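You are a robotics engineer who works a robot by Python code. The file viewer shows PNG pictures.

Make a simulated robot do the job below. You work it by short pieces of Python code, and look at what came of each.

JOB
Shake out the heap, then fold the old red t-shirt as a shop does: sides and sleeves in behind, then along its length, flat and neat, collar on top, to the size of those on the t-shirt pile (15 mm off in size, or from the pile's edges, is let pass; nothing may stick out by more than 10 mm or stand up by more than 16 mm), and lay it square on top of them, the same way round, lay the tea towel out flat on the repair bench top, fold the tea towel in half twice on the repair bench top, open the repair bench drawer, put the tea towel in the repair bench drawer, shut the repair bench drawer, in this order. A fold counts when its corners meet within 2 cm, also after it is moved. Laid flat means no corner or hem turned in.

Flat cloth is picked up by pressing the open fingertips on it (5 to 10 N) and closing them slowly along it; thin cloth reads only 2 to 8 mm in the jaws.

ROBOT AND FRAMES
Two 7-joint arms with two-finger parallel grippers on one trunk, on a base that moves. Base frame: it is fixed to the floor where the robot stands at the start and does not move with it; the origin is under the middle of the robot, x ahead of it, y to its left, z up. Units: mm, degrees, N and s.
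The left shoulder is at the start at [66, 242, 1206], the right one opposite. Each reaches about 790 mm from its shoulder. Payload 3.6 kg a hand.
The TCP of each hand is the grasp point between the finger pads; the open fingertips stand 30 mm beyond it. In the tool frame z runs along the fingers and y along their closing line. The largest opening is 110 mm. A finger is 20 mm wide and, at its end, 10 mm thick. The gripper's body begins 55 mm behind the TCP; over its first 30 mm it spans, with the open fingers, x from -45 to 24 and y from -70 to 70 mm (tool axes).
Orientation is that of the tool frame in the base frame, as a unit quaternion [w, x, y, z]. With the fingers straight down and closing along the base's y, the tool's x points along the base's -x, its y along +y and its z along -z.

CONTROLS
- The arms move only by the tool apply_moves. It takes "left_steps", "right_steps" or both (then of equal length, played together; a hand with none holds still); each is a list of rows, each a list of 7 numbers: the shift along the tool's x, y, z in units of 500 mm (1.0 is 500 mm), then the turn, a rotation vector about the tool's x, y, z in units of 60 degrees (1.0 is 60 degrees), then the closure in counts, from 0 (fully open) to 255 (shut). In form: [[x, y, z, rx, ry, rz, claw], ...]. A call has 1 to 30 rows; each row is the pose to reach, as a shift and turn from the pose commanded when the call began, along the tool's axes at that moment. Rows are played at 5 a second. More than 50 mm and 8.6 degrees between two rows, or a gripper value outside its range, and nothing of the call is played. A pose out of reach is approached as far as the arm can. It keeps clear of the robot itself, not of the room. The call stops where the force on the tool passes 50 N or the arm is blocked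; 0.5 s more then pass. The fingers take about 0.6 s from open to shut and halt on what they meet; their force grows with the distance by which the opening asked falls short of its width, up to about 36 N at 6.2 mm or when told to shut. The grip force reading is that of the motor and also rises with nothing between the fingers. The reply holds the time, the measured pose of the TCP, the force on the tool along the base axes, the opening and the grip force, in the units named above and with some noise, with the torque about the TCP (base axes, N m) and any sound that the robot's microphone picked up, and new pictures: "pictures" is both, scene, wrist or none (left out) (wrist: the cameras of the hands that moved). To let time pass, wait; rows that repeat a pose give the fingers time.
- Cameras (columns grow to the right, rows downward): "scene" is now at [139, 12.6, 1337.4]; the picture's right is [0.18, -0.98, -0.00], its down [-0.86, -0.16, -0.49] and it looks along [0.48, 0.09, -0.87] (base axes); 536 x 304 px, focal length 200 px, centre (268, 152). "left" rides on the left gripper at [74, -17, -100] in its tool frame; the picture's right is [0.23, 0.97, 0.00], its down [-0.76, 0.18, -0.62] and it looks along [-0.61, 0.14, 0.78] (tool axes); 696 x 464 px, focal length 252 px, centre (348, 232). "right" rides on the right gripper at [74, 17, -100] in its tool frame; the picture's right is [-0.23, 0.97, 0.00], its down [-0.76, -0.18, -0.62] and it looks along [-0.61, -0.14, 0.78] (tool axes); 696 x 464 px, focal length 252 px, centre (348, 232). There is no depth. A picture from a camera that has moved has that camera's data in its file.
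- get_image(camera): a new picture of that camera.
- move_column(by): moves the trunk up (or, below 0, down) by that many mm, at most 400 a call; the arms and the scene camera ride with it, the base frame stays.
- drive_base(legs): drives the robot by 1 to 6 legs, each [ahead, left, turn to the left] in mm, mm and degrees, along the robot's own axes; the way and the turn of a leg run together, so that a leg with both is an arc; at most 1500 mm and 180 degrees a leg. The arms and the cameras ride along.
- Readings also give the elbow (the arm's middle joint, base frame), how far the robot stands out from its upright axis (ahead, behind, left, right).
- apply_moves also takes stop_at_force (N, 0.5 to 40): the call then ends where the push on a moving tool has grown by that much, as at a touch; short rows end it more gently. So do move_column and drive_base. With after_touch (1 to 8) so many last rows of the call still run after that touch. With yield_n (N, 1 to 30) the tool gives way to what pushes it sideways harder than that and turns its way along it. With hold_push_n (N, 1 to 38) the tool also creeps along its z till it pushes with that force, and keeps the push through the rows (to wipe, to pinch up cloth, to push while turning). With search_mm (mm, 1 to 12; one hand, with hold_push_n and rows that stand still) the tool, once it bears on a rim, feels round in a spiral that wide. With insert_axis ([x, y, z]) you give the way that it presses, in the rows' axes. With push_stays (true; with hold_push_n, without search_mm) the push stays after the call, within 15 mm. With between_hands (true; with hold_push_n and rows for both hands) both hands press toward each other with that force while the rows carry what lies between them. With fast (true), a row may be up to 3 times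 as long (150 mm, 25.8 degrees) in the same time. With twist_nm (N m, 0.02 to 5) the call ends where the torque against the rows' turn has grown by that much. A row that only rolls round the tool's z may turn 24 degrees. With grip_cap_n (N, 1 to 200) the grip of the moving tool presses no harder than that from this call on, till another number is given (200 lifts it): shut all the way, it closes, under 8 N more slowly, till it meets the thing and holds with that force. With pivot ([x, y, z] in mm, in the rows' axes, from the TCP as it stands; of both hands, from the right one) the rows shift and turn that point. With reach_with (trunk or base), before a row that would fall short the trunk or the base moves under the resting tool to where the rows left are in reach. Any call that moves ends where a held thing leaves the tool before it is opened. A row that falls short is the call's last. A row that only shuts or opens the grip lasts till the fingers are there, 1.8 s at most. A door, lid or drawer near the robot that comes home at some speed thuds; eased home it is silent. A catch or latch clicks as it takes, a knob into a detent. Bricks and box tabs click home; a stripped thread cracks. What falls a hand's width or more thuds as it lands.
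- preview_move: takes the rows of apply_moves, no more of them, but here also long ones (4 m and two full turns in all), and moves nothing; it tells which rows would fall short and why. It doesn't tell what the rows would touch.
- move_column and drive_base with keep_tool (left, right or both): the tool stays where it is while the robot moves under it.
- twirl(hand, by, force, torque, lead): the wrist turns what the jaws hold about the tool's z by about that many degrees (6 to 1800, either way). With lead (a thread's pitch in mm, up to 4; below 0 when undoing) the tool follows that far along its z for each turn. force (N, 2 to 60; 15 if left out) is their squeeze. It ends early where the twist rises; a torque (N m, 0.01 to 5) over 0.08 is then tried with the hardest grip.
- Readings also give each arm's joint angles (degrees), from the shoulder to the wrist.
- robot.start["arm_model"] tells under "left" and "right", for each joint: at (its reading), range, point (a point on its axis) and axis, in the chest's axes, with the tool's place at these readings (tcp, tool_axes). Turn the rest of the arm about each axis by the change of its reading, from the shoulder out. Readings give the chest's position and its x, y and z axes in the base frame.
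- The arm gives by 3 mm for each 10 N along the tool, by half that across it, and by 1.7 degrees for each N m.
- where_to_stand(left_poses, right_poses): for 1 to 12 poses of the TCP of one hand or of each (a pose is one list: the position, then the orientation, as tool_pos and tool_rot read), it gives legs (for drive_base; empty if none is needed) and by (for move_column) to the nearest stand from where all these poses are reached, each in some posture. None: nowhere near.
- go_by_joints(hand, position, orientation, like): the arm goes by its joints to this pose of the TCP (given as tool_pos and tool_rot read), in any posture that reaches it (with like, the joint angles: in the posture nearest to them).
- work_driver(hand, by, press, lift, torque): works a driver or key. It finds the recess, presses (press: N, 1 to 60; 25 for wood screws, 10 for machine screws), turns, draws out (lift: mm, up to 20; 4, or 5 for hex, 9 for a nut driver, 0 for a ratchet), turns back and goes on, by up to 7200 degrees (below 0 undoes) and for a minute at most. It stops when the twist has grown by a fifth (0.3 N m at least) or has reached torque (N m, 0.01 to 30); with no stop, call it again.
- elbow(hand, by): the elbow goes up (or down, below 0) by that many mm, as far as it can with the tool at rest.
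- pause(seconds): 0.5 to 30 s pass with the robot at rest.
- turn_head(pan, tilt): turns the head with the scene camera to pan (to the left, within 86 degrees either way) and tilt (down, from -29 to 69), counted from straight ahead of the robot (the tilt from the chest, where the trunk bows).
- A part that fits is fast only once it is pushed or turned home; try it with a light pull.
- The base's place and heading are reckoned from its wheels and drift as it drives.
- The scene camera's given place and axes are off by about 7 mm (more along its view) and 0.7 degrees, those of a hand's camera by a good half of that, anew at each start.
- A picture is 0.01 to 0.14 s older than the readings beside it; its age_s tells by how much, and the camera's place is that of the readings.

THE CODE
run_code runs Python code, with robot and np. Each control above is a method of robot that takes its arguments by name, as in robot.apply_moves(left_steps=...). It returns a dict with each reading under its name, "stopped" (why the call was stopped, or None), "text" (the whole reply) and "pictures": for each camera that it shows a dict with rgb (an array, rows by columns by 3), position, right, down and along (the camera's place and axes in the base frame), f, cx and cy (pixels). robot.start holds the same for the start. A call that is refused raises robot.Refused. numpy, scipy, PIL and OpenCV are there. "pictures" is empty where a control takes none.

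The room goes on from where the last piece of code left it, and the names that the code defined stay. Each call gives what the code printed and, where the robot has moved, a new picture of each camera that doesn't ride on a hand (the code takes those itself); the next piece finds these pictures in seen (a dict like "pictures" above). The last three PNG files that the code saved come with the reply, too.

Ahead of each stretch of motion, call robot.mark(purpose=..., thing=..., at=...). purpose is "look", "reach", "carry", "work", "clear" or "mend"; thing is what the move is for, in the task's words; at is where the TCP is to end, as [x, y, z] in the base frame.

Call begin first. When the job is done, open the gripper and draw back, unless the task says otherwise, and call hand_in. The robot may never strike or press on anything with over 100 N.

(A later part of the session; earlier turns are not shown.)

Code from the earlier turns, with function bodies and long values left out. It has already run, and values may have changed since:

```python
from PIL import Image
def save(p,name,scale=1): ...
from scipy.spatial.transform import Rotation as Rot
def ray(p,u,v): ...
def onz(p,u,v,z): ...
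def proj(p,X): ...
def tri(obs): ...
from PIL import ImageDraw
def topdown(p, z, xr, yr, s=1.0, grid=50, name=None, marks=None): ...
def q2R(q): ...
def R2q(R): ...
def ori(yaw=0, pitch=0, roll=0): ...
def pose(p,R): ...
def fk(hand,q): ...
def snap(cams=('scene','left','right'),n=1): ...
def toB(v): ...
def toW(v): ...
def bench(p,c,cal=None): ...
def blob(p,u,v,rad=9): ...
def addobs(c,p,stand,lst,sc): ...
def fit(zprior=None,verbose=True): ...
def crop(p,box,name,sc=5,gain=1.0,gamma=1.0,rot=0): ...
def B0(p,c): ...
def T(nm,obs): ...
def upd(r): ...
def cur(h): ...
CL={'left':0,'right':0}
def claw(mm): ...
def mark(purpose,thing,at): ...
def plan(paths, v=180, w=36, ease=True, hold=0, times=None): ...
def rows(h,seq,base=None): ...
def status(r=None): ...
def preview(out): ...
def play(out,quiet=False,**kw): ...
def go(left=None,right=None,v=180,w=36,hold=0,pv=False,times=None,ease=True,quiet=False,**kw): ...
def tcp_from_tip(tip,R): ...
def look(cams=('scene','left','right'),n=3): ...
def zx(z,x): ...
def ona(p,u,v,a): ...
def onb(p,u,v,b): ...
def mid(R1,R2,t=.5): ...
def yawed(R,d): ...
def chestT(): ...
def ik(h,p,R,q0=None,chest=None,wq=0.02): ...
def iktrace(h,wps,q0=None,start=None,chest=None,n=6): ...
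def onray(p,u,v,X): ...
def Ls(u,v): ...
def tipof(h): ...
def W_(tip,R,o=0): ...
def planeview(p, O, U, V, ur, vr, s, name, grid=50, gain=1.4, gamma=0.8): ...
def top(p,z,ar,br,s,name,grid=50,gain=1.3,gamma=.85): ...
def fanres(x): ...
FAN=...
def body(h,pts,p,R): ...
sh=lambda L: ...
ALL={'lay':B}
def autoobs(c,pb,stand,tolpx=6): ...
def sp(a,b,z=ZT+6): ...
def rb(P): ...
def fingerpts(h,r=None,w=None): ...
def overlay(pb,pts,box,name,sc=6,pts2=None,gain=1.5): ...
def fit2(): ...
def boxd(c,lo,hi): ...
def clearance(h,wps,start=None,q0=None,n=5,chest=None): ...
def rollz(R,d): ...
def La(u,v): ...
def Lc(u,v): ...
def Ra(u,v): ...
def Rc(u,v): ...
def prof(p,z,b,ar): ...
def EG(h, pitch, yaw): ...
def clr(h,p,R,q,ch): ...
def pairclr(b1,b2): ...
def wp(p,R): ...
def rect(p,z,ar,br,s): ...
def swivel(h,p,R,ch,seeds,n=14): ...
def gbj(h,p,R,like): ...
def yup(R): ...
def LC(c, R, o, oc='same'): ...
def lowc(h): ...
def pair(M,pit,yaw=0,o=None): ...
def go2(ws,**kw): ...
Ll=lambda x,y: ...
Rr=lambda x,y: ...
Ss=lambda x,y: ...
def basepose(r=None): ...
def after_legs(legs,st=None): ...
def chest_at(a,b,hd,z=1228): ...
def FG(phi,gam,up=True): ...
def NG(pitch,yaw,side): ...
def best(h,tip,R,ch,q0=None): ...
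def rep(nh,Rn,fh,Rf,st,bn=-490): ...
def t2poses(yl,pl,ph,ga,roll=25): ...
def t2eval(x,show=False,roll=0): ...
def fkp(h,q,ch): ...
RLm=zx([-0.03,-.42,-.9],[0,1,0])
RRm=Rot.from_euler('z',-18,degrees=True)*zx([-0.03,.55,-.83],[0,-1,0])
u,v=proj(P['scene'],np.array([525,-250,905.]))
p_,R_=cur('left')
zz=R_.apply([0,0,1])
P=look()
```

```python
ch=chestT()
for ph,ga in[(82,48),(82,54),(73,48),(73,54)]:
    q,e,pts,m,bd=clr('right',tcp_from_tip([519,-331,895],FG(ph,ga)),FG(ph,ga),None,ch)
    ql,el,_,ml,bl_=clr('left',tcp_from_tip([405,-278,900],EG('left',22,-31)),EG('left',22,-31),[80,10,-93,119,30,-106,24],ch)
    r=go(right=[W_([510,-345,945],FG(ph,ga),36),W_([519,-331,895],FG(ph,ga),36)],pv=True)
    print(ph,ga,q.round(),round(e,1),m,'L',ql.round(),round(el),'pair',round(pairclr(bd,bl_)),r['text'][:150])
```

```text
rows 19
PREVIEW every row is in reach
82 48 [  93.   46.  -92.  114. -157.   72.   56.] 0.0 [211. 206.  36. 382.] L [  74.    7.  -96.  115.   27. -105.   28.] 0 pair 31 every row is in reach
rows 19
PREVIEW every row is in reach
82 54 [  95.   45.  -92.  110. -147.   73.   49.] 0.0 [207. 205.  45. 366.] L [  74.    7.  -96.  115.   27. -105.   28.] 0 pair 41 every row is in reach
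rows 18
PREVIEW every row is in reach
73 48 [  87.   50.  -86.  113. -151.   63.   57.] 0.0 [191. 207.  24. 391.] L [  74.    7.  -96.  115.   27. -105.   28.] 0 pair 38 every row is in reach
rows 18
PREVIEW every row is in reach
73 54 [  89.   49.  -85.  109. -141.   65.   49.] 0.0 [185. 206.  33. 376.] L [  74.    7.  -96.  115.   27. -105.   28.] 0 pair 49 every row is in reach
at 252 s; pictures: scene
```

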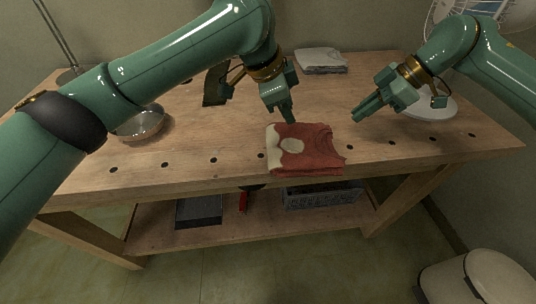

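```python
from scipy.spatial import cKDTree
def boxpts(x,y,z,d=9):
    g=[np.linspace(a,b,max(2,int((b-a)/d)+1)) for a,b in(x,y,z)]
    X=np.stack(np.meshgrid(*g,indexing='ij'),-1).reshape(-1,3)
    return X[((X==[x[0],y[0],z[0]])|(X==[x[1],y[1],z[1]])).any(1)]
def handpts(h,o):
    s=17 if h=='right' else -17; th=np.linspace(0,2*np.pi,20,endpoint=False)
    cyl=np.array([[r_*np.cos(t),r_*np.sin(t),z] for z,r_ in[(-125,42),(-145,42),(-165,48),(-189,50),(-215,45)] for t in th])
    return np.vstack([boxpts((-45,26),(-70,70),(-120,-55)),boxpts((-10,10),(o/2,o/2+10),(10,30),5),boxpts((-10,10),(-o/2-10,-o/2),(10,30),5),boxpts((-12,12),(o/2,o/2+18),(-55,10),7),boxpts((-12,12),(-o/2-18,-o/2),(-55,10),7),boxpts((64,108),(s-22,s+22),(-132,-90)),cyl])
def hp(h,w_,o=None):
    o=(w_[2] if len(w_)>2 and w_[2] is not None else 8) if o is None else o
    return np.array(w_[0])+w_[1].apply(handpts(h,o))
def pairgap(wl,wr): return round(float(cKDTree(hp('left',wl)).query(hp('right',wr))[0].min()),1)
RL2=EG('left',22,-31); RR2=FG(82,50)
L=[([395,-212,985],mid(cur('left')[1],RL2,.55),55),LC([352,-251,890],RL2,70),LC([372,-262,862],RL2,70),LC([393,-275,859],RL2,70)]
Rc=cur('right')[1]
Rw=[W_([505,-378,968],mid(Rc,RR2,.35),20),W_([512,-372,978],mid(Rc,RR2,.7),28),W_([515,-366,980],mid(Rc,RR2,.87),32),W_([517,-360,978],RR2,36)]
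print([pairgap(a,b) for a,b in zip(L,Rw)]); clearance('left',L); clearance('right',Rw)
r=go(left=L,right=Rw,pv=True); print(r['text'])
if 'every row is in reach' in r['text']:
    mark('reach','old red t-shirt',L[2][0])
    r=go(left=L[:3],right=Rw[:2]+[Rw[3]],w=40)
    P=look(); ALL['t0']=P
    planeview(P['left'],[386,0,0],[0,-1,0],[0,0,1],(130,400),(820,960),3.5,'l.png',20); print(P['left']['position'],P['right']['position'])
    top(P['right'],900,(340,640),(-420,-120),3,'r.png',grid=20,gain=1.5)
```

```text
[141.5, 130.1, 114.4, 79.9]
left [ 395 -212  985] q [  88.   15.  -79.  122.   73. -108.   35.] err 0.0 elb [ 363.  141. 1058.] fan/funnel/bench/other [371. 252. 115. 154.]
left [ 339. -243.  934.] q [  81.    6. -102.  125.   38. -120.   43.] err 0.0 elb [ 347.   90. 1009.] fan/funnel/bench/other [391. 312.  83. 143.]
left [ 359. -254.  906.] q [  82.    5. -106.  119.   33. -111.   42.] err 0.0 elb [ 349.   87. 1015.] fan/funnel/bench/other [383. 325.  73. 145.]
left [ 380. -267.  903.] q [  84.    4. -106.  114.   32. -105.   41.] err 0.0 elb [ 352.   80. 1026.] fan/funnel/bench/other [361. 305.  53. 146.]
right [ 498. -387.  996.] q [  96.   46.  -73.   91. -118.   98.   79.] err 0.0 elb [ 212. -588. 1111.] fan/funnel/bench/other [ 79. 252. 126. 342.]
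right [ 499. -376. 1005.] q [ 101.   48.  -80.  103. -130.   91.   58.] err 0.0 elb [ 205. -594. 1128.] fan/funnel/bench/other [ 90. 248. 132. 344.]
right [ 498. -369. 1005.] q [ 101.   49.  -83.  110. -137.   85.   49.] err 0.0 elb [ 198. -601. 1129.] fan/funnel/bench/other [125. 244. 127. 357.]
right [ 498. -363. 1001.] q [ 101.   51.  -86.  114. -142.   79.   43.] err 0.0 elb [ 191. -606. 1127.] fan/funnel/bench/other [154. 240. 122. 370.]
rows 17
PREVIEW left hand would fall short: row 12 (row 12: the arm would meet the robot's body; short by 11.0 mm and 4.0 degrees; another posture of the arm reaches the last pose; with reach_with the robot looks for a place from which the rows are in reach)
left hand would fall short: row 12 (row 12: the arm would meet the robot's body; short by 11.0 mm and 4.0 degrees; another posture of the arm reaches the last pose; with reach_with the robot looks for a place from which the rows are in reach)
at 252 s; pictures: scene
```

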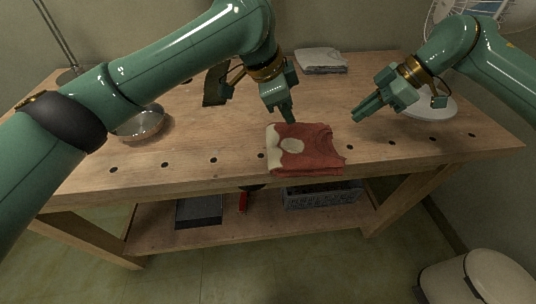

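```python
mark('reach','old red t-shirt',L[2][0])
r=upd(robot.drive_base(legs=[[-55,0,0]])); status(); print(np.round(basepose(),1))
L=[([372,-215,980],mid(cur('left')[1],RL2,.55),55),LC([352,-251,890],RL2,70),LC([372,-262,862],RL2,70),LC([393,-275,859],RL2,70)]
Rc=cur('right')[1]
Rw=[W_([480,-370,972],mid(Rc,RR2,.45),22),W_([505,-365,978],mid(Rc,RR2,.8),30),W_([517,-360,978],RR2,36)]
r=go(left=L,right=Rw+Rw[-1:],pv=True); print(r['text'])
if 'every row is in reach' in r['text']:
    r=go(left=L[:3],right=Rw,w=40)
    P=look(); ALL['t0']=P
    planeview(P['left'],[386,0,0],[0,-1,0],[0,0,1],(130,400),(820,960),3.5,'l.png',20); print(P['left']['position'],P['right']['position'])
    top(P['right'],900,(340,640),(-420,-120),3,'r.png',grid=20,gain=1.5)
```

```text
left [ 423.  -198.3 1010.4] z [ 0.12 -0.4  -0.91] x [ 0.06  0.92 -0.4 ] F [-0.   0.4  0.2] w 29.7 g 0.1 elb [ 314.  138. 1091.] q [  93.   13.  -68.   87.  110. -102.   17.]
right [ 435.9 -386.6  985.6] z [ 0.14  0.53 -0.83] x [-0.28 -0.79 -0.55] F [-0.4  1.4  0. ] w 14.1 g 0.1 elb [ 145. -587. 1079.] q [  86.   47.  -63.   84. -107.   98.  106.]
stopped: None clock 253.1 chest [ -46. -108. 1131.] []
[-115.5  -99.9   -6.8]
rows 18
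PREVIEW every row is in reach
every row is in reach
left [ 360.1 -254.5  905. ] z [ 0.8  -0.47 -0.37] x [0.51 0.86 0.  ] F [-0.   0.7  0.1] w 68.7 g 0.1 elb [ 291.  112. 1006.] q [  80.    8. -100.  111.   26.  -97.   29.]
right [ 498.1 -363.4 1000. ] z [ 0.64  0.11 -0.76] x [ 0.77 -0.09  0.63] F [1.1 0.7 0.5] w 35.6 g 0.0 elb [ 161. -577. 1123.] q [ 100.   45.  -84.   99. -138.   74.   35.]
stopped: None clock 256.7 chest [ -45. -108. 1131.] []
[ 314.38557116 -143.92116488  927.24566644] [ 491.06002607 -399.74499684 1119.56426441]
at 257 s; pictures: scene, l.png, r.png
```

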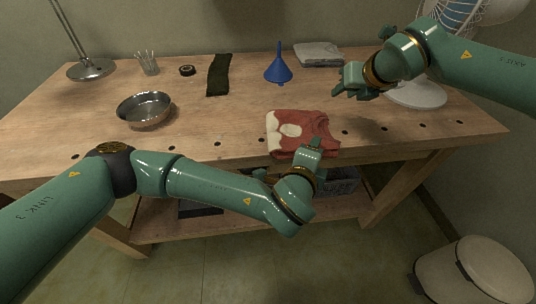

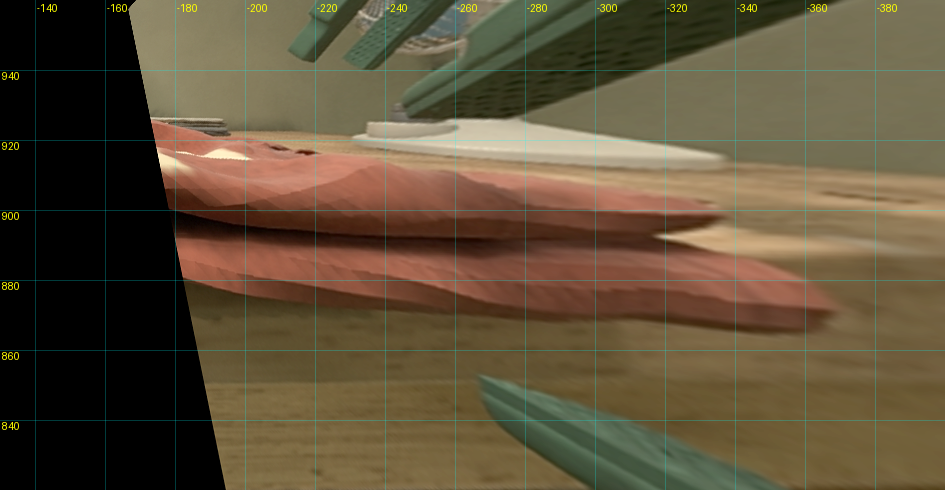

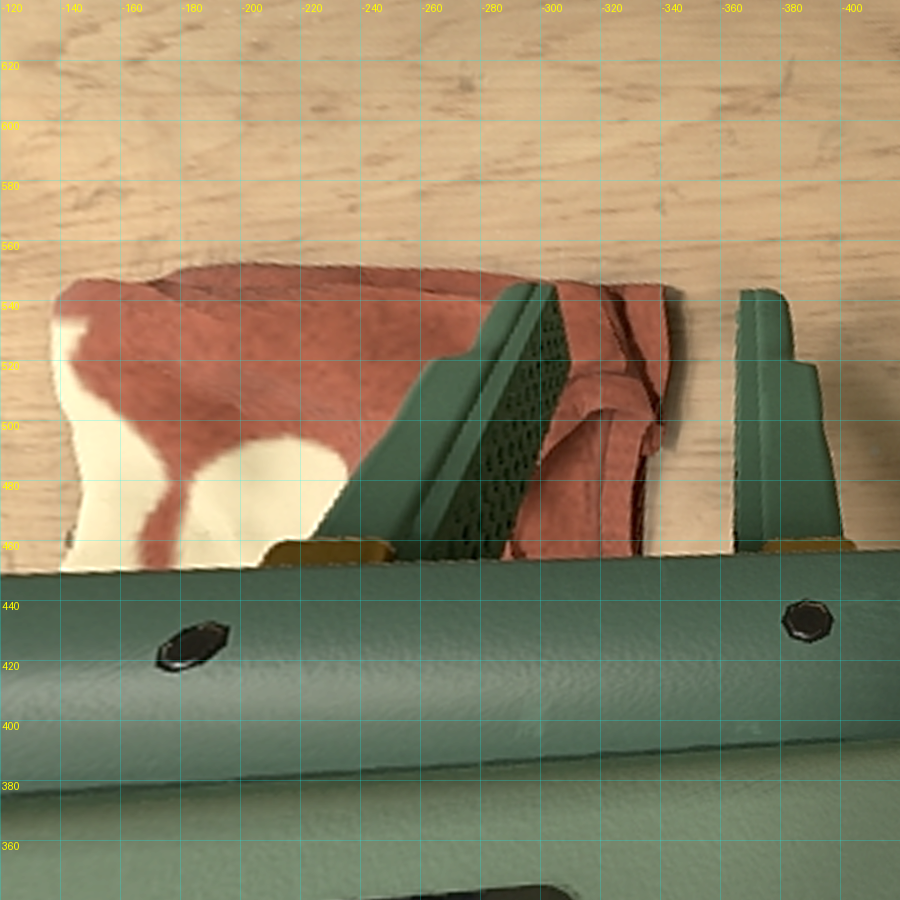

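```python
L=[LC([390,-274,862],RL2,70),LC([391,-275,880],RL2,58),LC([393,-276,894],RL2,46),LC([402,-281,894],RL2,44)]
mark('reach','old red t-shirt',L[-1][0])
r=go(left=L,times=[.45,.4,.3,.3],quiet=True); print(r['stopped'],lowc('left').round(1),toB(r['left_force']).round(1))
if not r['stopped']:
    p_=cur('left')[0]-11*yup(RL2)
    r=play({'left':[(p_,RL2,CL['left']),(p_,RL2,255),(p_,RL2,255)]})
print(tipof('left').round(1))
P=look(); ALL['t1']=P
crop(P['left'],(150,20,550,330),'l.png',2.2,1.4,.85,rot=90)
top(P['scene'],903,(340,640),(-400,-100),3,'s.png',grid=20)
top(P['right'],900,(440,640),(-400,-120),3.5,'r.png',grid=20,gain=1.5)
```

```text
None [ 402.2 -281.8  893.9] [-0.3  0.8 -0.2]
left [ 381.5 -268.8  915.2] z [ 0.79 -0.48 -0.37] x [ 0.52  0.86 -0.01] F [-0.2  0.7  0.1] w 7.6 g 15.7 elb [ 296.  103. 1021.] q [ 82.   7. -98. 106.  27. -91.  27.]
right [ 498.6 -363.4 1000.3] z [ 0.64  0.11 -0.76] x [ 0.77 -0.09  0.63] F [0.8 0.9 0.6] w 35.6 g 0.0 elb [ 161. -577. 1123.] q [ 100.   45.  -84.   99. -138.   74.   35.]
stopped: None clock 259.6 chest [ -46. -108. 1131.] []
[ 405.3 -283.3  904. ]
at 260 s; pictures: scene, l.png, s.png, r.png
```

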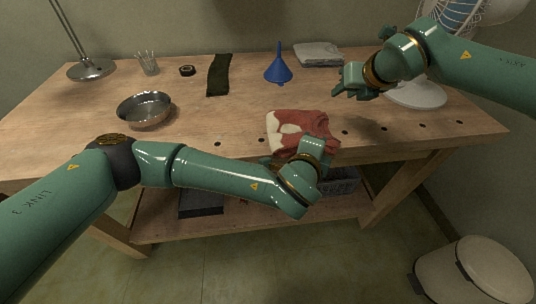

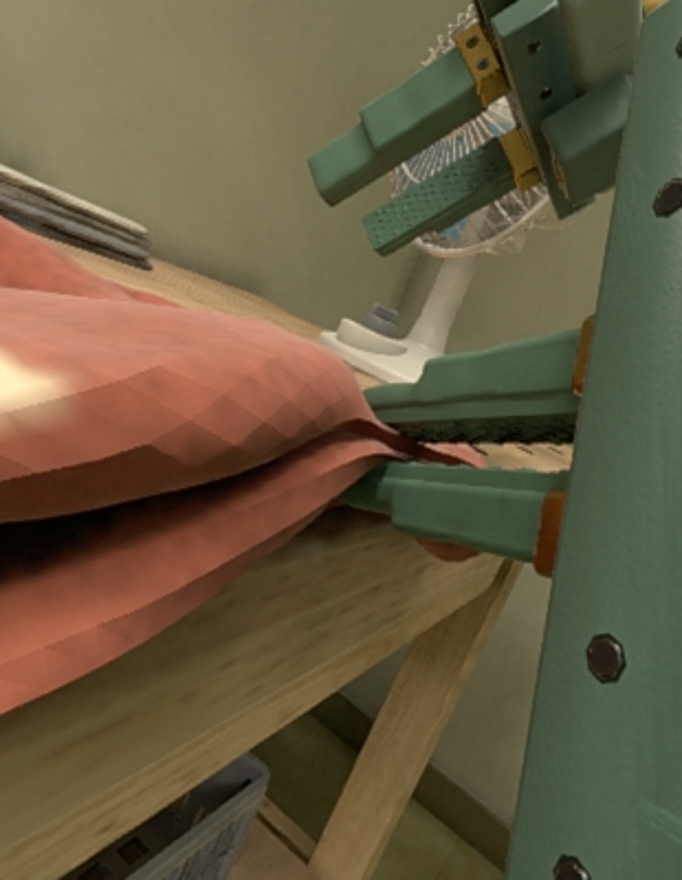

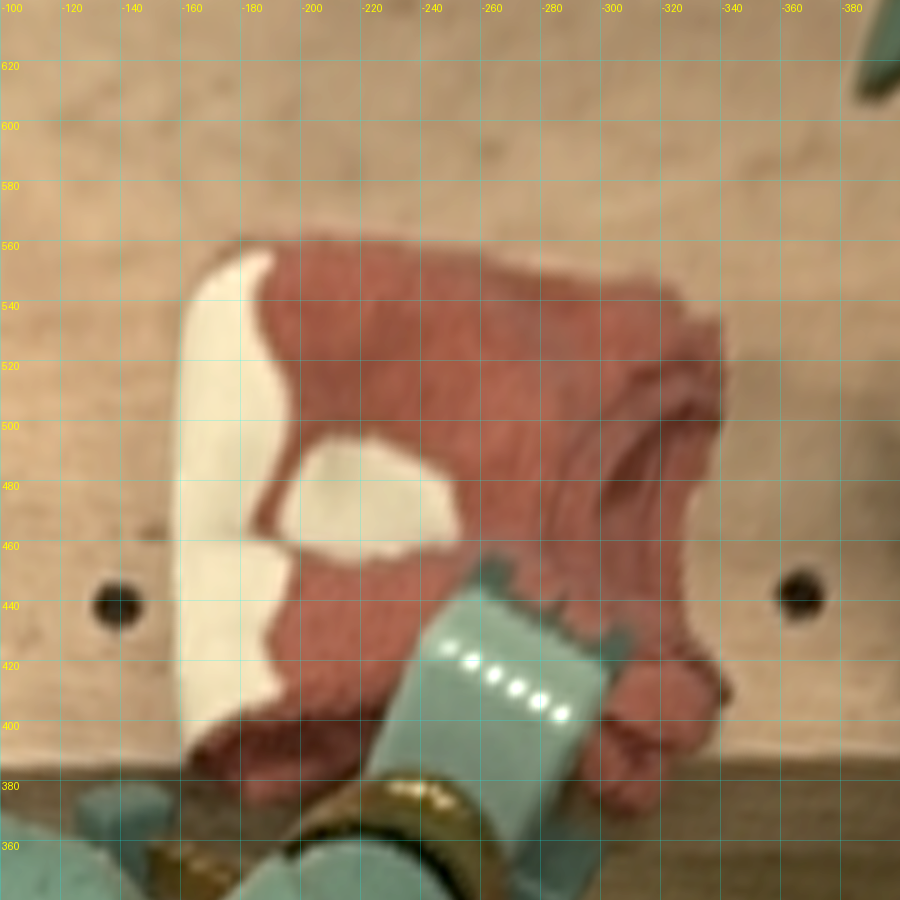

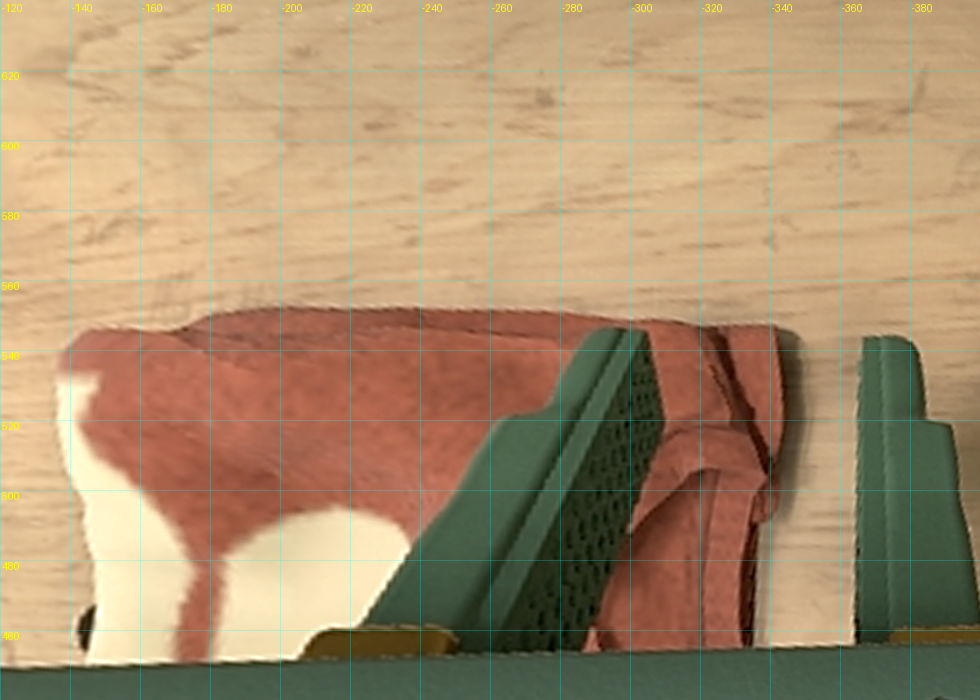

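```python
Rw=[W_([520,-334,935],RR2,38),W_([520,-329,910],RR2,38)]; Rt=W_([520,-329,892],RR2,38)
wl=(*cur('left'),8); print([pairgap(wl,w_) for w_ in Rw+[Rt]])
r=go(right=Rw+[Rt],pv=True); print(r['text'])
if 'every row is in reach' in r['text']:
    mark('reach','old red t-shirt',Rt[0])
    r=go(right=Rw,v=110,quiet=True)
    r=go(right=[Rt],times=[.8],stop_at_force=6)
    print(tipof('right').round(1))
    P=look(('right',))
    u,v=proj(P['right'],tipof('right')); crop(P['right'],(int(u-120),int(v-80),int(u+100),int(v+80)),'r.png',4,1.6,.85)
```

```text
[45.9, 33.5, 24.8]
rows 4
PREVIEW every row is in reach
every row is in reach
left [ 381.2 -269.   915.4] z [ 0.79 -0.48 -0.37] x [ 0.52  0.86 -0.01] F [-0.4  0.8  0.1] w 7.6 g 15.9 elb [ 296.  103. 1021.] q [ 82.   7. -98. 106.  27. -91.  27.]
right [ 500.4 -332.5  919.9] z [ 0.65  0.11 -0.76] x [ 0.76 -0.09  0.64] F [1.1 1.1 3. ] w 38.6 g 0.5 elb [ 174. -559. 1080.] q [  91.   40.  -86.   98. -149.   69.   44.]
stopped: stopped in row 4 (right hand): the force on the tool changed by as much as was asked; the commanded pose now lies on the row's line, as far along as the tool got clock 262.4 chest [ -46. -108. 1131.] []
[ 519.8 -329.2  897.2]
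at 262 s; pictures: scene, r.png
```

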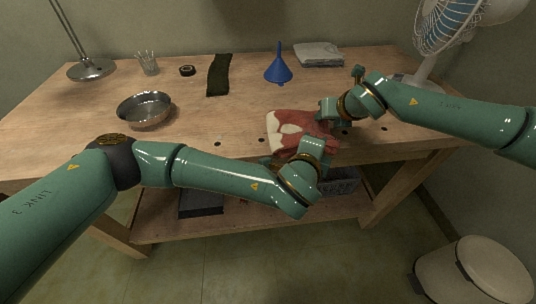

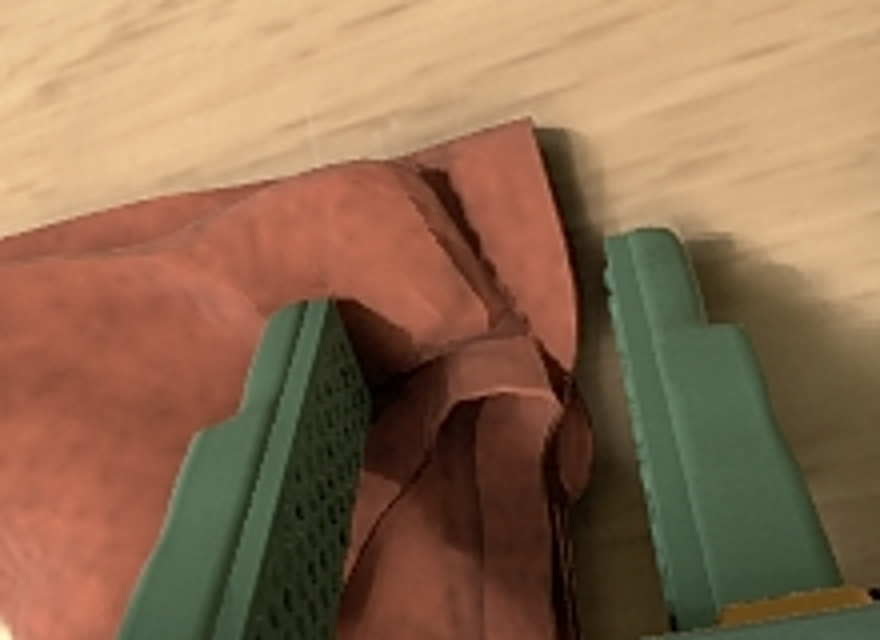

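```python
p_,R_=cur('right'); db=np.array([0,1.,0])
mark('reach','old red t-shirt',p_+12*db)
r=play({'right':[(p_,R_,CL['right']),(p_+5*db,R_,CL['right']),(p_+12*db,R_,255),(p_+12*db,R_,255),(p_+12*db,R_,255)]},hold_push_n=6)
print(tipof('right').round(1))
P=look(); ALL['t2']=P
u,v=proj(P['right'],tipof('right')); crop(P['right'],(int(u-120),int(v-80),int(u+100),int(v+80)),'r.png',4,1.6,.85)
top(P['scene'],903,(340,640),(-400,-100),3,'s.png',grid=20)
top(P['right'],900,(440,640),(-400,-120),3.5,'r2.png',grid=20,gain=1.5)
```

```text
left [ 380.9 -269.   915.5] z [ 0.79 -0.48 -0.37] x [ 0.52  0.85 -0.01] F [-0.2  0.8  0.1] w 7.6 g 16.7 elb [ 296.  103. 1021.] q [ 82.   7. -98. 106.  27. -91.  27.]
right [ 501.6 -321.3  920.4] z [ 0.65  0.1  -0.75] x [ 0.76 -0.09  0.65] F [ 0.6 -1.2  7.3] w 4.1 g 35.7 elb [ 180. -551. 1079.] q [  91.   38.  -86.   98. -150.   70.   46.]
stopped: None clock 263.6 chest [ -46. -109. 1131.] []
[ 521.1 -318.2  897.9]
at 264 s; pictures: scene, r.png, s.png, r2.png
```

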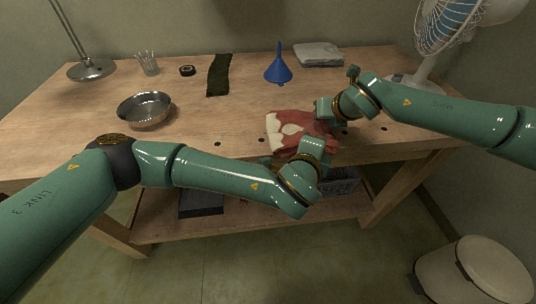

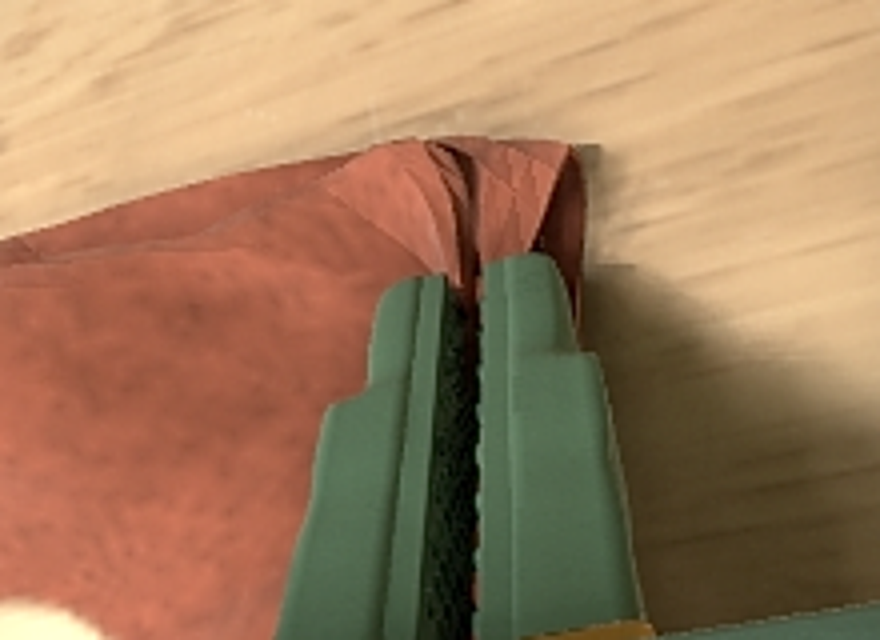

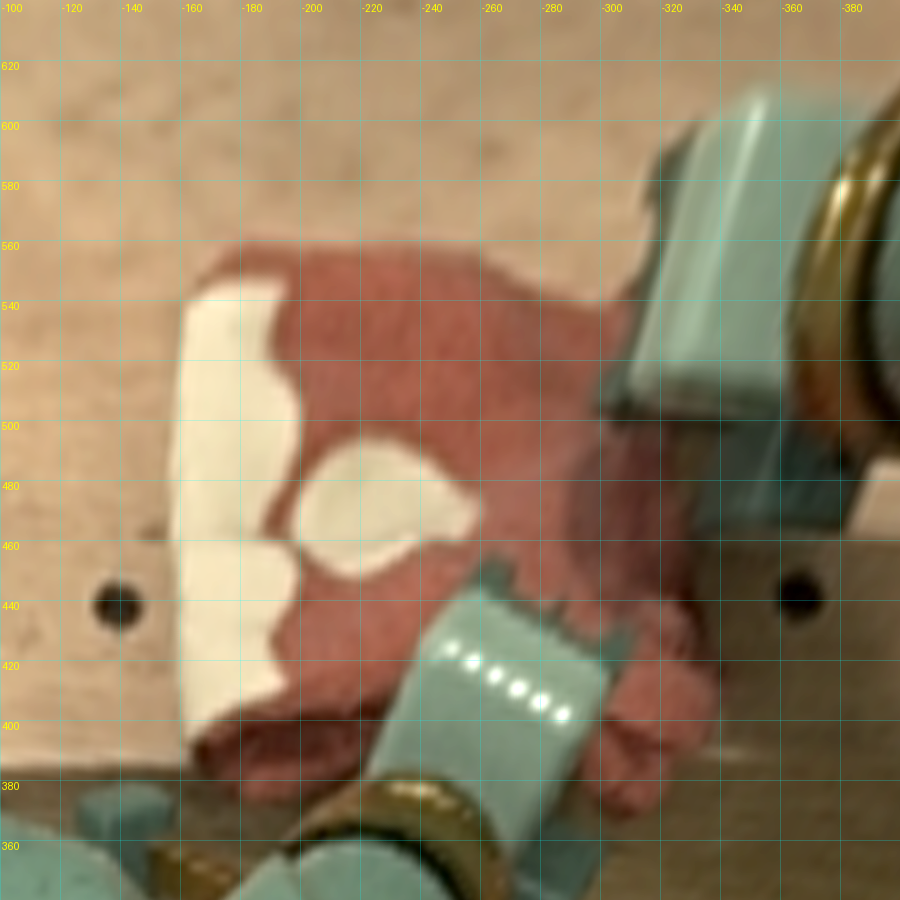

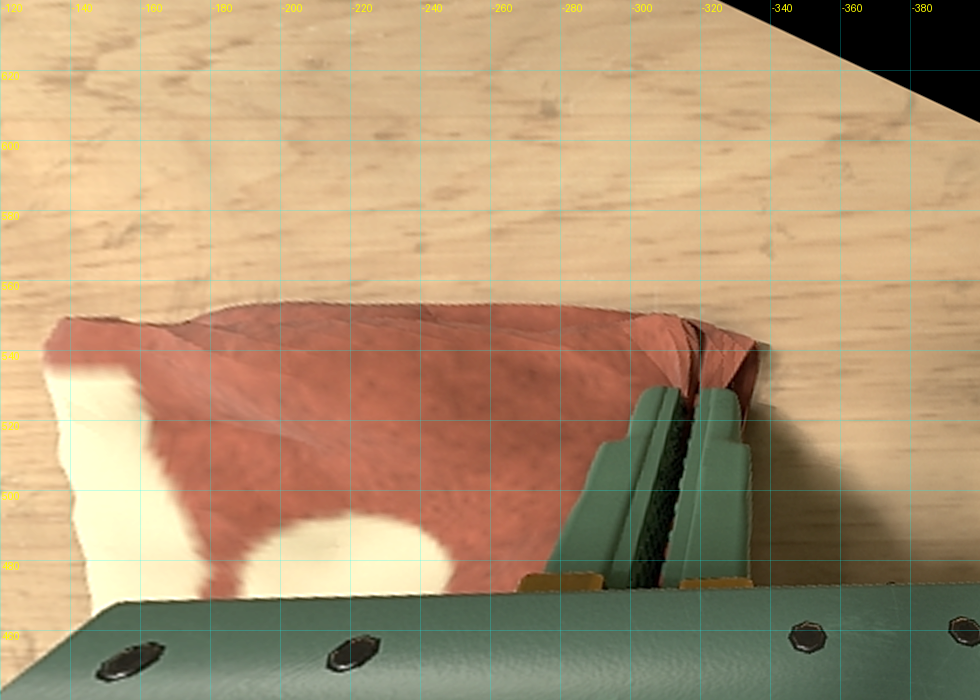

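```python
tL0,tR0=tipof('left'),tipof('right'); RL2=cur('left')[1]; RR2=cur('right')[1]
RR3=FG(74,50)
L=[W_([407,-280,925],RL2,None),W_([415,-266,975],RL2,None)]
Rw=[W_([522,-312,932],mid(RR2,RR3,.5),None),W_([529,-280,1000],RR3,None)]
print([pairgap(a,b) for a,b in zip(L,Rw)])
r=go(left=L,right=Rw,pv=True); print(r['text'])
if 'every row is in reach' in r['text']:
    mark('carry','old red t-shirt',Rw[-1][0])
    r=go(left=L,right=Rw,v=100)
    P=look(); ALL['t3']=P
    crop(P['scene'],(240,60,400,190),'s.png',6,1.4,.85)
    crop(P['left'],(100,0,650,400),'l.png',1.8,1.4,.85,rot=90)
    u,v=proj(P['right'],tipof('right')); crop(P['right'],(int(u-200),int(v-110),int(u+110),int(v+110)),'r.png',3,1.6,.85)
```

```text
[30.1, 35.3]
rows 4
PREVIEW every row is in reach
every row is in reach
left [ 391.4 -251.1  986.8] z [ 0.79 -0.48 -0.37] x [ 0.52  0.85 -0.01] F [ 0.   0.8 -0.3] w 7.6 g 16.2 elb [ 308.  123. 1059.] q [ 89.  11. -92. 113.  38. -95.  23.]
right [ 510.4 -285.  1019. ] z [ 0.63  0.22 -0.74] x [ 0.77 -0.17  0.61] F [0.7 0.6 0.3] w 4.1 g 35.8 elb [ 196. -537. 1118.] q [  98.   35.  -80.   96. -138.   76.   42.]
stopped: None clock 265.9 chest [ -46. -108. 1131.] []
at 266 s; pictures: scene, s.png, l.png, r.png
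```

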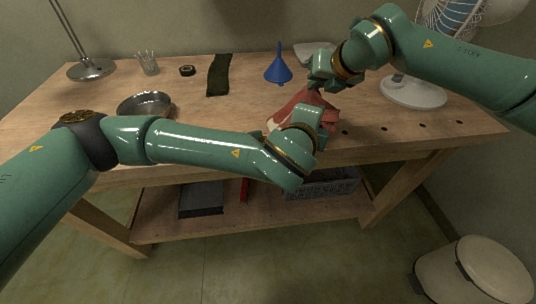

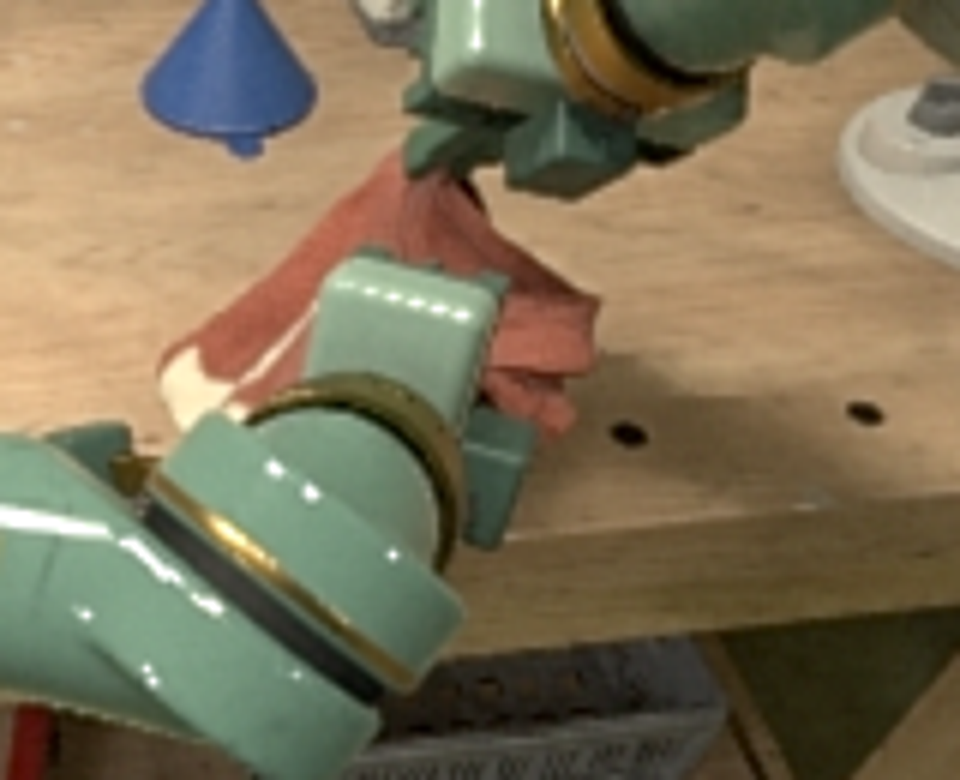

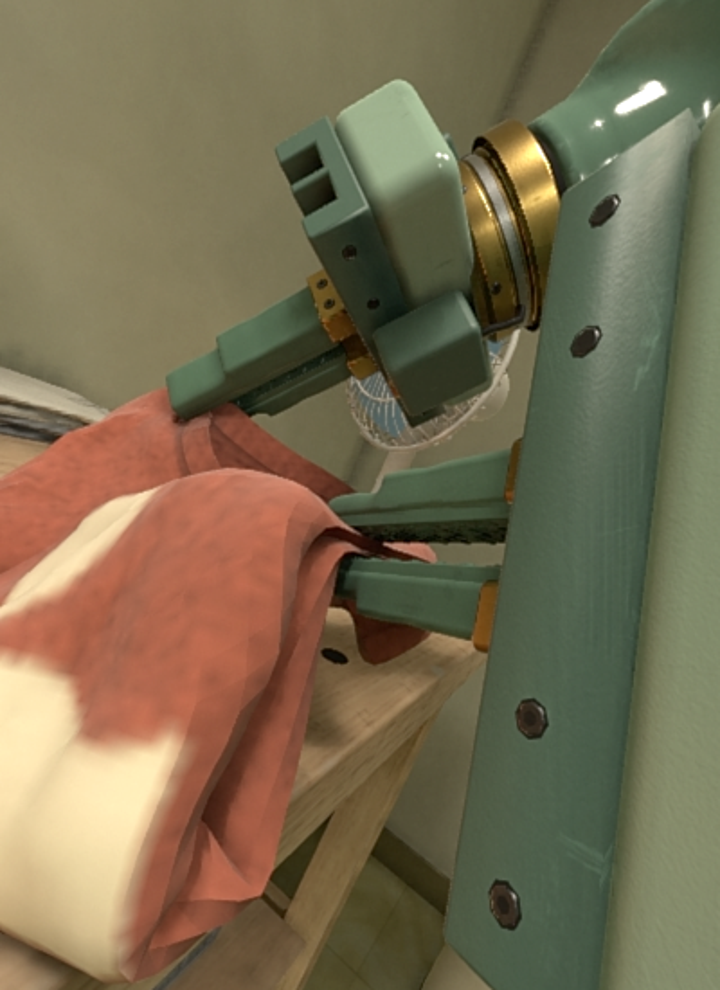

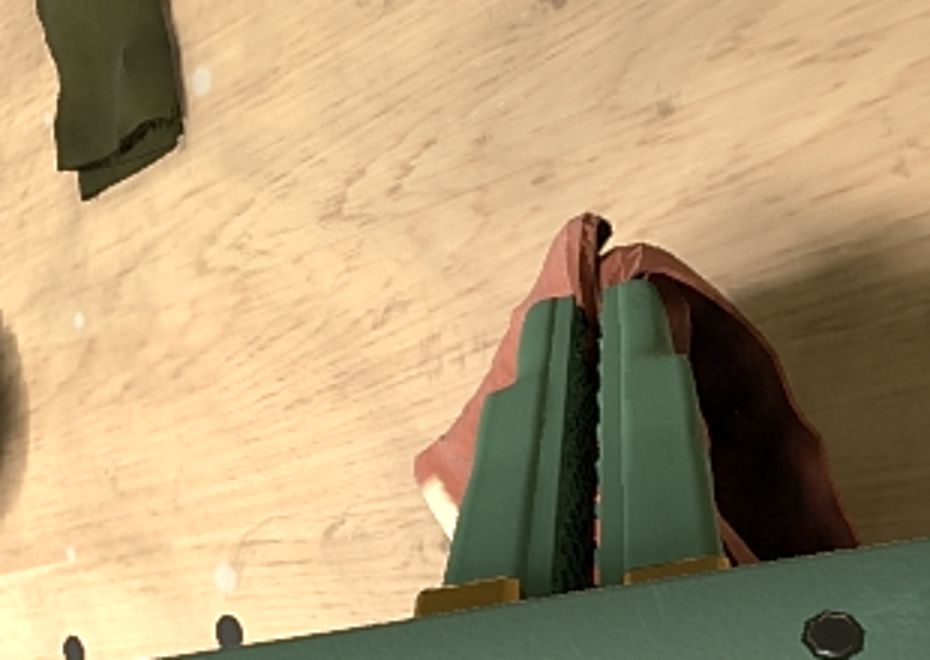

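```python
RLc=Rot.from_euler('z',2,degrees=True)*RL2
def seq(): return [('drive',[858,-378,1062],RLc,[972,-366,1094],FG(74,41)),('land',[858,-362,1045],RLc,[972,-352,1078],FG(74,41)),('mid',[858,-420,1010],RLc,[974,-432,1035],FG(74,43)),('low',[858,-462,965],RLc,[976,-490,975],FG(74,46)),('end',[858,-466,940],RLc,[976,-497,934],FG(74,47))]
for st in[(182,-165,-5,1130),(182,-185,-5,1130),(182,-175,-8,1130)]:
    c=chest_at(*st); ql=[95,5,-90,50,55,-70,-10]; qr=[105,10,-65,30,-120,70,0]; print(st)
    for nm,tl,Rl,tr,Rr_ in seq():
        l=clr('left',tcp_from_tip(tl,Rl),Rl,ql,c); r_=clr('right',tcp_from_tip(tr,Rr_),Rr_,qr,c); ql,qr=l[0],r_[0]
        print(' ',nm,'L',ql.round(),round(l[1]),l[3],'R',qr.round(),round(r_[1]),r_[2][3].round(),r_[3],'gap',pairgap(W_(tl,Rl,8),W_(tr,Rr_,4)))
```

```text
(182, -165, -5, 1130)
  drive L [100.  -2. -85.  73.  45. -66.  -4.] 0 [253.  54. 141.  72.] R [ 104.   18.  -69.   53. -134.   69.   18.] 0 [ 550. -511. 1149.] [ 29. 161. 199.  38.] gap 13.2
  land L [ 98.   1. -85.  77.  43. -66.  -3.] 0 [267.  34. 124.  67.] R [ 102.   17.  -70.   54. -136.   68.   21.] 0 [ 552. -506. 1140.] [ 32. 143. 195.  34.] gap 14.3
  mid L [ 96. -11. -88.  61.  38. -59.  -3.] 0 [214.  20.  89. 122.] R [  98.   24.  -67.   51. -129.   65.   10.] 0 [ 539. -541. 1117.] [ -1. 166. 158.  36.] gap 20.2
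  low L [ 92. -23. -92.  41.  32. -49.  -4.] 0 [166.  47.  44. 153.] R [  93.   25.  -64.   41. -121.   62.   -5.] 0 [ 536. -545. 1096.] [ -2. 202. 103.  33.] gap 28.4
  end L [ 88. -23. -90.  40.  26. -47.  -4.] 5 [159.  45.  19. 153.] R [  90.   23.  -62.   36. -119.   59.   -9.] 0 [ 537. -537. 1079.] [  8. 187.  63.  33.] gap 29.4
(182, -185, -5, 1130)
  drive L [100.   2. -84.  77.  46. -67.  -4.] 0 [253.  54. 141.  72.] R [ 104.   16.  -70.   52. -135.   69.   20.] 0 [ 553. -519. 1150.] [ 20. 161. 200.  38.] gap 13.2
  land L [ 98.   5. -85.  81.  43. -67.  -2.] 0 [267.  34. 124.  67.] R [ 103.   15.  -71.   53. -137.   68.   23.] 0 [ 555. -515. 1141.] [ 24. 143. 196.  34.] gap 14.3
  mid L [ 95.  -7. -87.  67.  38. -61.  -2.] 0 [214.  20.  89. 122.] R [  98.   22.  -68.   52. -131.   65.   13.] 0 [ 542. -554. 1118.] [-13. 166. 158.  36.] gap 20.2
  low L [ 92. -17. -91.  50.  32. -53.  -2.] 0 [166.  47.  44. 153.] R [  93.   24.  -65.   43. -123.   62.   -0.] 0 [ 537. -561. 1094.] [-18. 202. 103.  33.] gap 28.4
  end L [ 89. -19. -93.  46.  28. -50.  -0.] 0 [159.  45.  19. 153.] R [  90.   23.  -64.   39. -121.   58.   -4.] 0 [ 537. -555. 1077.] [ -8. 187.  63.  33.] gap 29.4
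(182, -175, -8, 1130)
  drive L [100.   4. -84.  80.  46. -70.  -2.] 0 [253.  54. 141.  72.] R [ 105.   10.  -70.   45. -132.   67.   16.] 0 [ 543. -499. 1155.] [ 42. 161. 203.  38.] gap 13.2
  land L [ 98.   8. -85.  83.  43. -69.  -0.] 0 [267.  34. 124.  67.] R [ 104.    9.  -70.   46. -134.   66.   19.] 0 [ 545. -495. 1146.] [ 45. 143. 198.  34.] gap 14.3
  mid L [ 95.  -4. -87.  69.  38. -64.   0.] 0 [214.  20.  89. 122.] R [  99.   16.  -68.   44. -128.   63.    8.] 0 [ 535. -531. 1123.] [ 10. 166. 158.  36.] gap 20.2
  low L [ 92. -14. -91.  53.  32. -56.   1.] 0 [166.  47.  44. 153.] R [  95.   16.  -64.   31. -120.   61.   -8.] 0 [ 535. -530. 1104.] [ 12. 202. 103.  33.] gap 28.4
  end L [ 89. -16. -92.  49.  28. -53.   2.] 0 [159.  45.  19. 153.] R [  93.   13.  -62.   24. -118.   57.  -14.] 0 [ 538. -517. 1091.] [ 26. 187.  63.  33.] gap 29.4
at 266 s; pictures: none, as the robot has not moved
```

```python
def overlay(p,pts,box,name,sc=4):
    crop(p,box,name,sc,1.3,.85); im=Image.open(name); d=ImageDraw.Draw(im)
    for u,v in proj(p,np.array(pts)): x,y=(u-box[0])*sc,(v-box[1])*sc; d.ellipse([x-1.5,y-1.5,x+1.5,y+1.5],fill=(255,0,0))
    im.save(name)
overlay(ALL['m4']['scene'],FAN,(360,0,536,140),'s.png',5)
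overlay(ALL['h1']['scene'],FAN,(360,0,536,180),'s2.png',5)
overlay(ALL['t1']['left'],FAN,(380,150,600,330),'l.png',4)
def seq(): return [('drive',[858,-378,1062],RLc,[972,-366,1094],FG(76,45)),('land',[858,-362,1045],RLc,[972,-352,1078],FG(76,46)),('mid',[858,-426,1016],RLc,[974,-436,1038],FG(78,48)),('low',[858,-462,965],RLc,[976,-490,975],FG(78,48)),('end',[858,-466,940],RLc,[976,-497,934],FG(78,48.5))]
for st in[(182,-165,-8,1130),(182,-150,-9,1130)]:
    c=chest_at(*st); ql=[95,5,-90,50,55,-70,-10]; qr=[105,10,-65,30,-120,70,0]; print(st)
    for nm,tl,Rl,tr,Rr_ in seq():
        l=clr('left',tcp_from_tip(tl,Rl),Rl,ql,c); r_=clr('right',tcp_from_tip(tr,Rr_),Rr_,qr,c); ql,qr=l[0],r_[0]
        print(' ',nm,'L',ql.round(),round(l[1]),l[3],'R',qr.round(),round(r_[1]),r_[2][3].round(),r_[3],'gap',pairgap(W_(tl,Rl,8),W_(tr,Rr_,4)))
```

```text
(182, -165, -8, 1130)
  drive L [100.   3. -84.  77.  45. -69.  -2.] 0 [253.  54. 141.  72.] R [ 108.    7.  -71.   35. -128.   71.    7.] 0 [ 545. -471. 1170.] [ 71. 165. 209.  37.] gap 21.1
  land L [ 98.   6. -85.  81.  43. -69.  -0.] 0 [267.  34. 124.  67.] R [ 107.    5.  -71.   35. -128.   70.    8.] 0 [ 547. -462. 1163.] [ 78. 149. 206.  31.] gap 24.6
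  mid L [ 96.  -7. -87.  64.  39. -63.  -1.] 0 [208.  29.  95. 123.] R [ 104.   11.  -69.   31. -124.   69.   -5.] 0 [ 543. -493. 1146.] [ 47. 172. 174.  35.] gap 25.7
  low L [ 92. -17. -91.  49.  32. -54.  -0.] 0 [166.  47.  44. 153.] R [  98.   13.  -66.   24. -120.   63.  -14.] 0 [ 541. -503. 1117.] [ 38. 200. 111.  33.] gap 28.7
  end L [ 90. -19. -93.  45.  28. -51.   1.] 0 [159.  45.  19. 153.] R [  96.    9.  -63.   15. -117.   58.  -21.] 0 [ 545. -485. 1106.] [ 53. 184.  71.  33.] gap 29.6
(182, -150, -9, 1130)
  drive L [100.   1. -84.  75.  45. -69.  -1.] 0 [253.  54. 141.  72.] R [ 108.    5.  -70.   31. -126.   70.    3.] 0 [ 541. -454. 1172.] [ 88. 165. 210.  37.] gap 21.1
  land L [ 98.   4. -85.  79.  43. -69.   0.] 0 [267.  34. 124.  67.] R [ 107.    4.  -70.   31. -126.   69.    4.] 0 [ 543. -446. 1165.] [ 95. 149. 208.  31.] gap 24.6
  mid L [ 96.  -9. -87.  62.  39. -63.  -1.] 0 [208.  29.  95. 123.] R [ 105.    7.  -68.   22. -122.   68.  -11.] 0 [ 541. -465. 1153.] [ 75. 172. 174.  35.] gap 25.7
  low L [ 92. -19. -92.  45.  32. -53.  -1.] 0 [166.  47.  44. 153.] R [ 100.    7.  -63.   11. -117.   61.  -23.] 2 [ 542. -466. 1130.] [ 68. 200. 111.  33.] gap 28.7
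  end L [ 90. -21. -94.  40.  29. -49.   1.] 0 [159.  45.  19. 153.] R [  96.    8.  -62.   11. -115.   57.  -24.] 5 [ 541. -468. 1109.] [ 65. 184.  71.  33.] gap 29.6
at 266 s; pictures: s.png, s2.png, l.png
```

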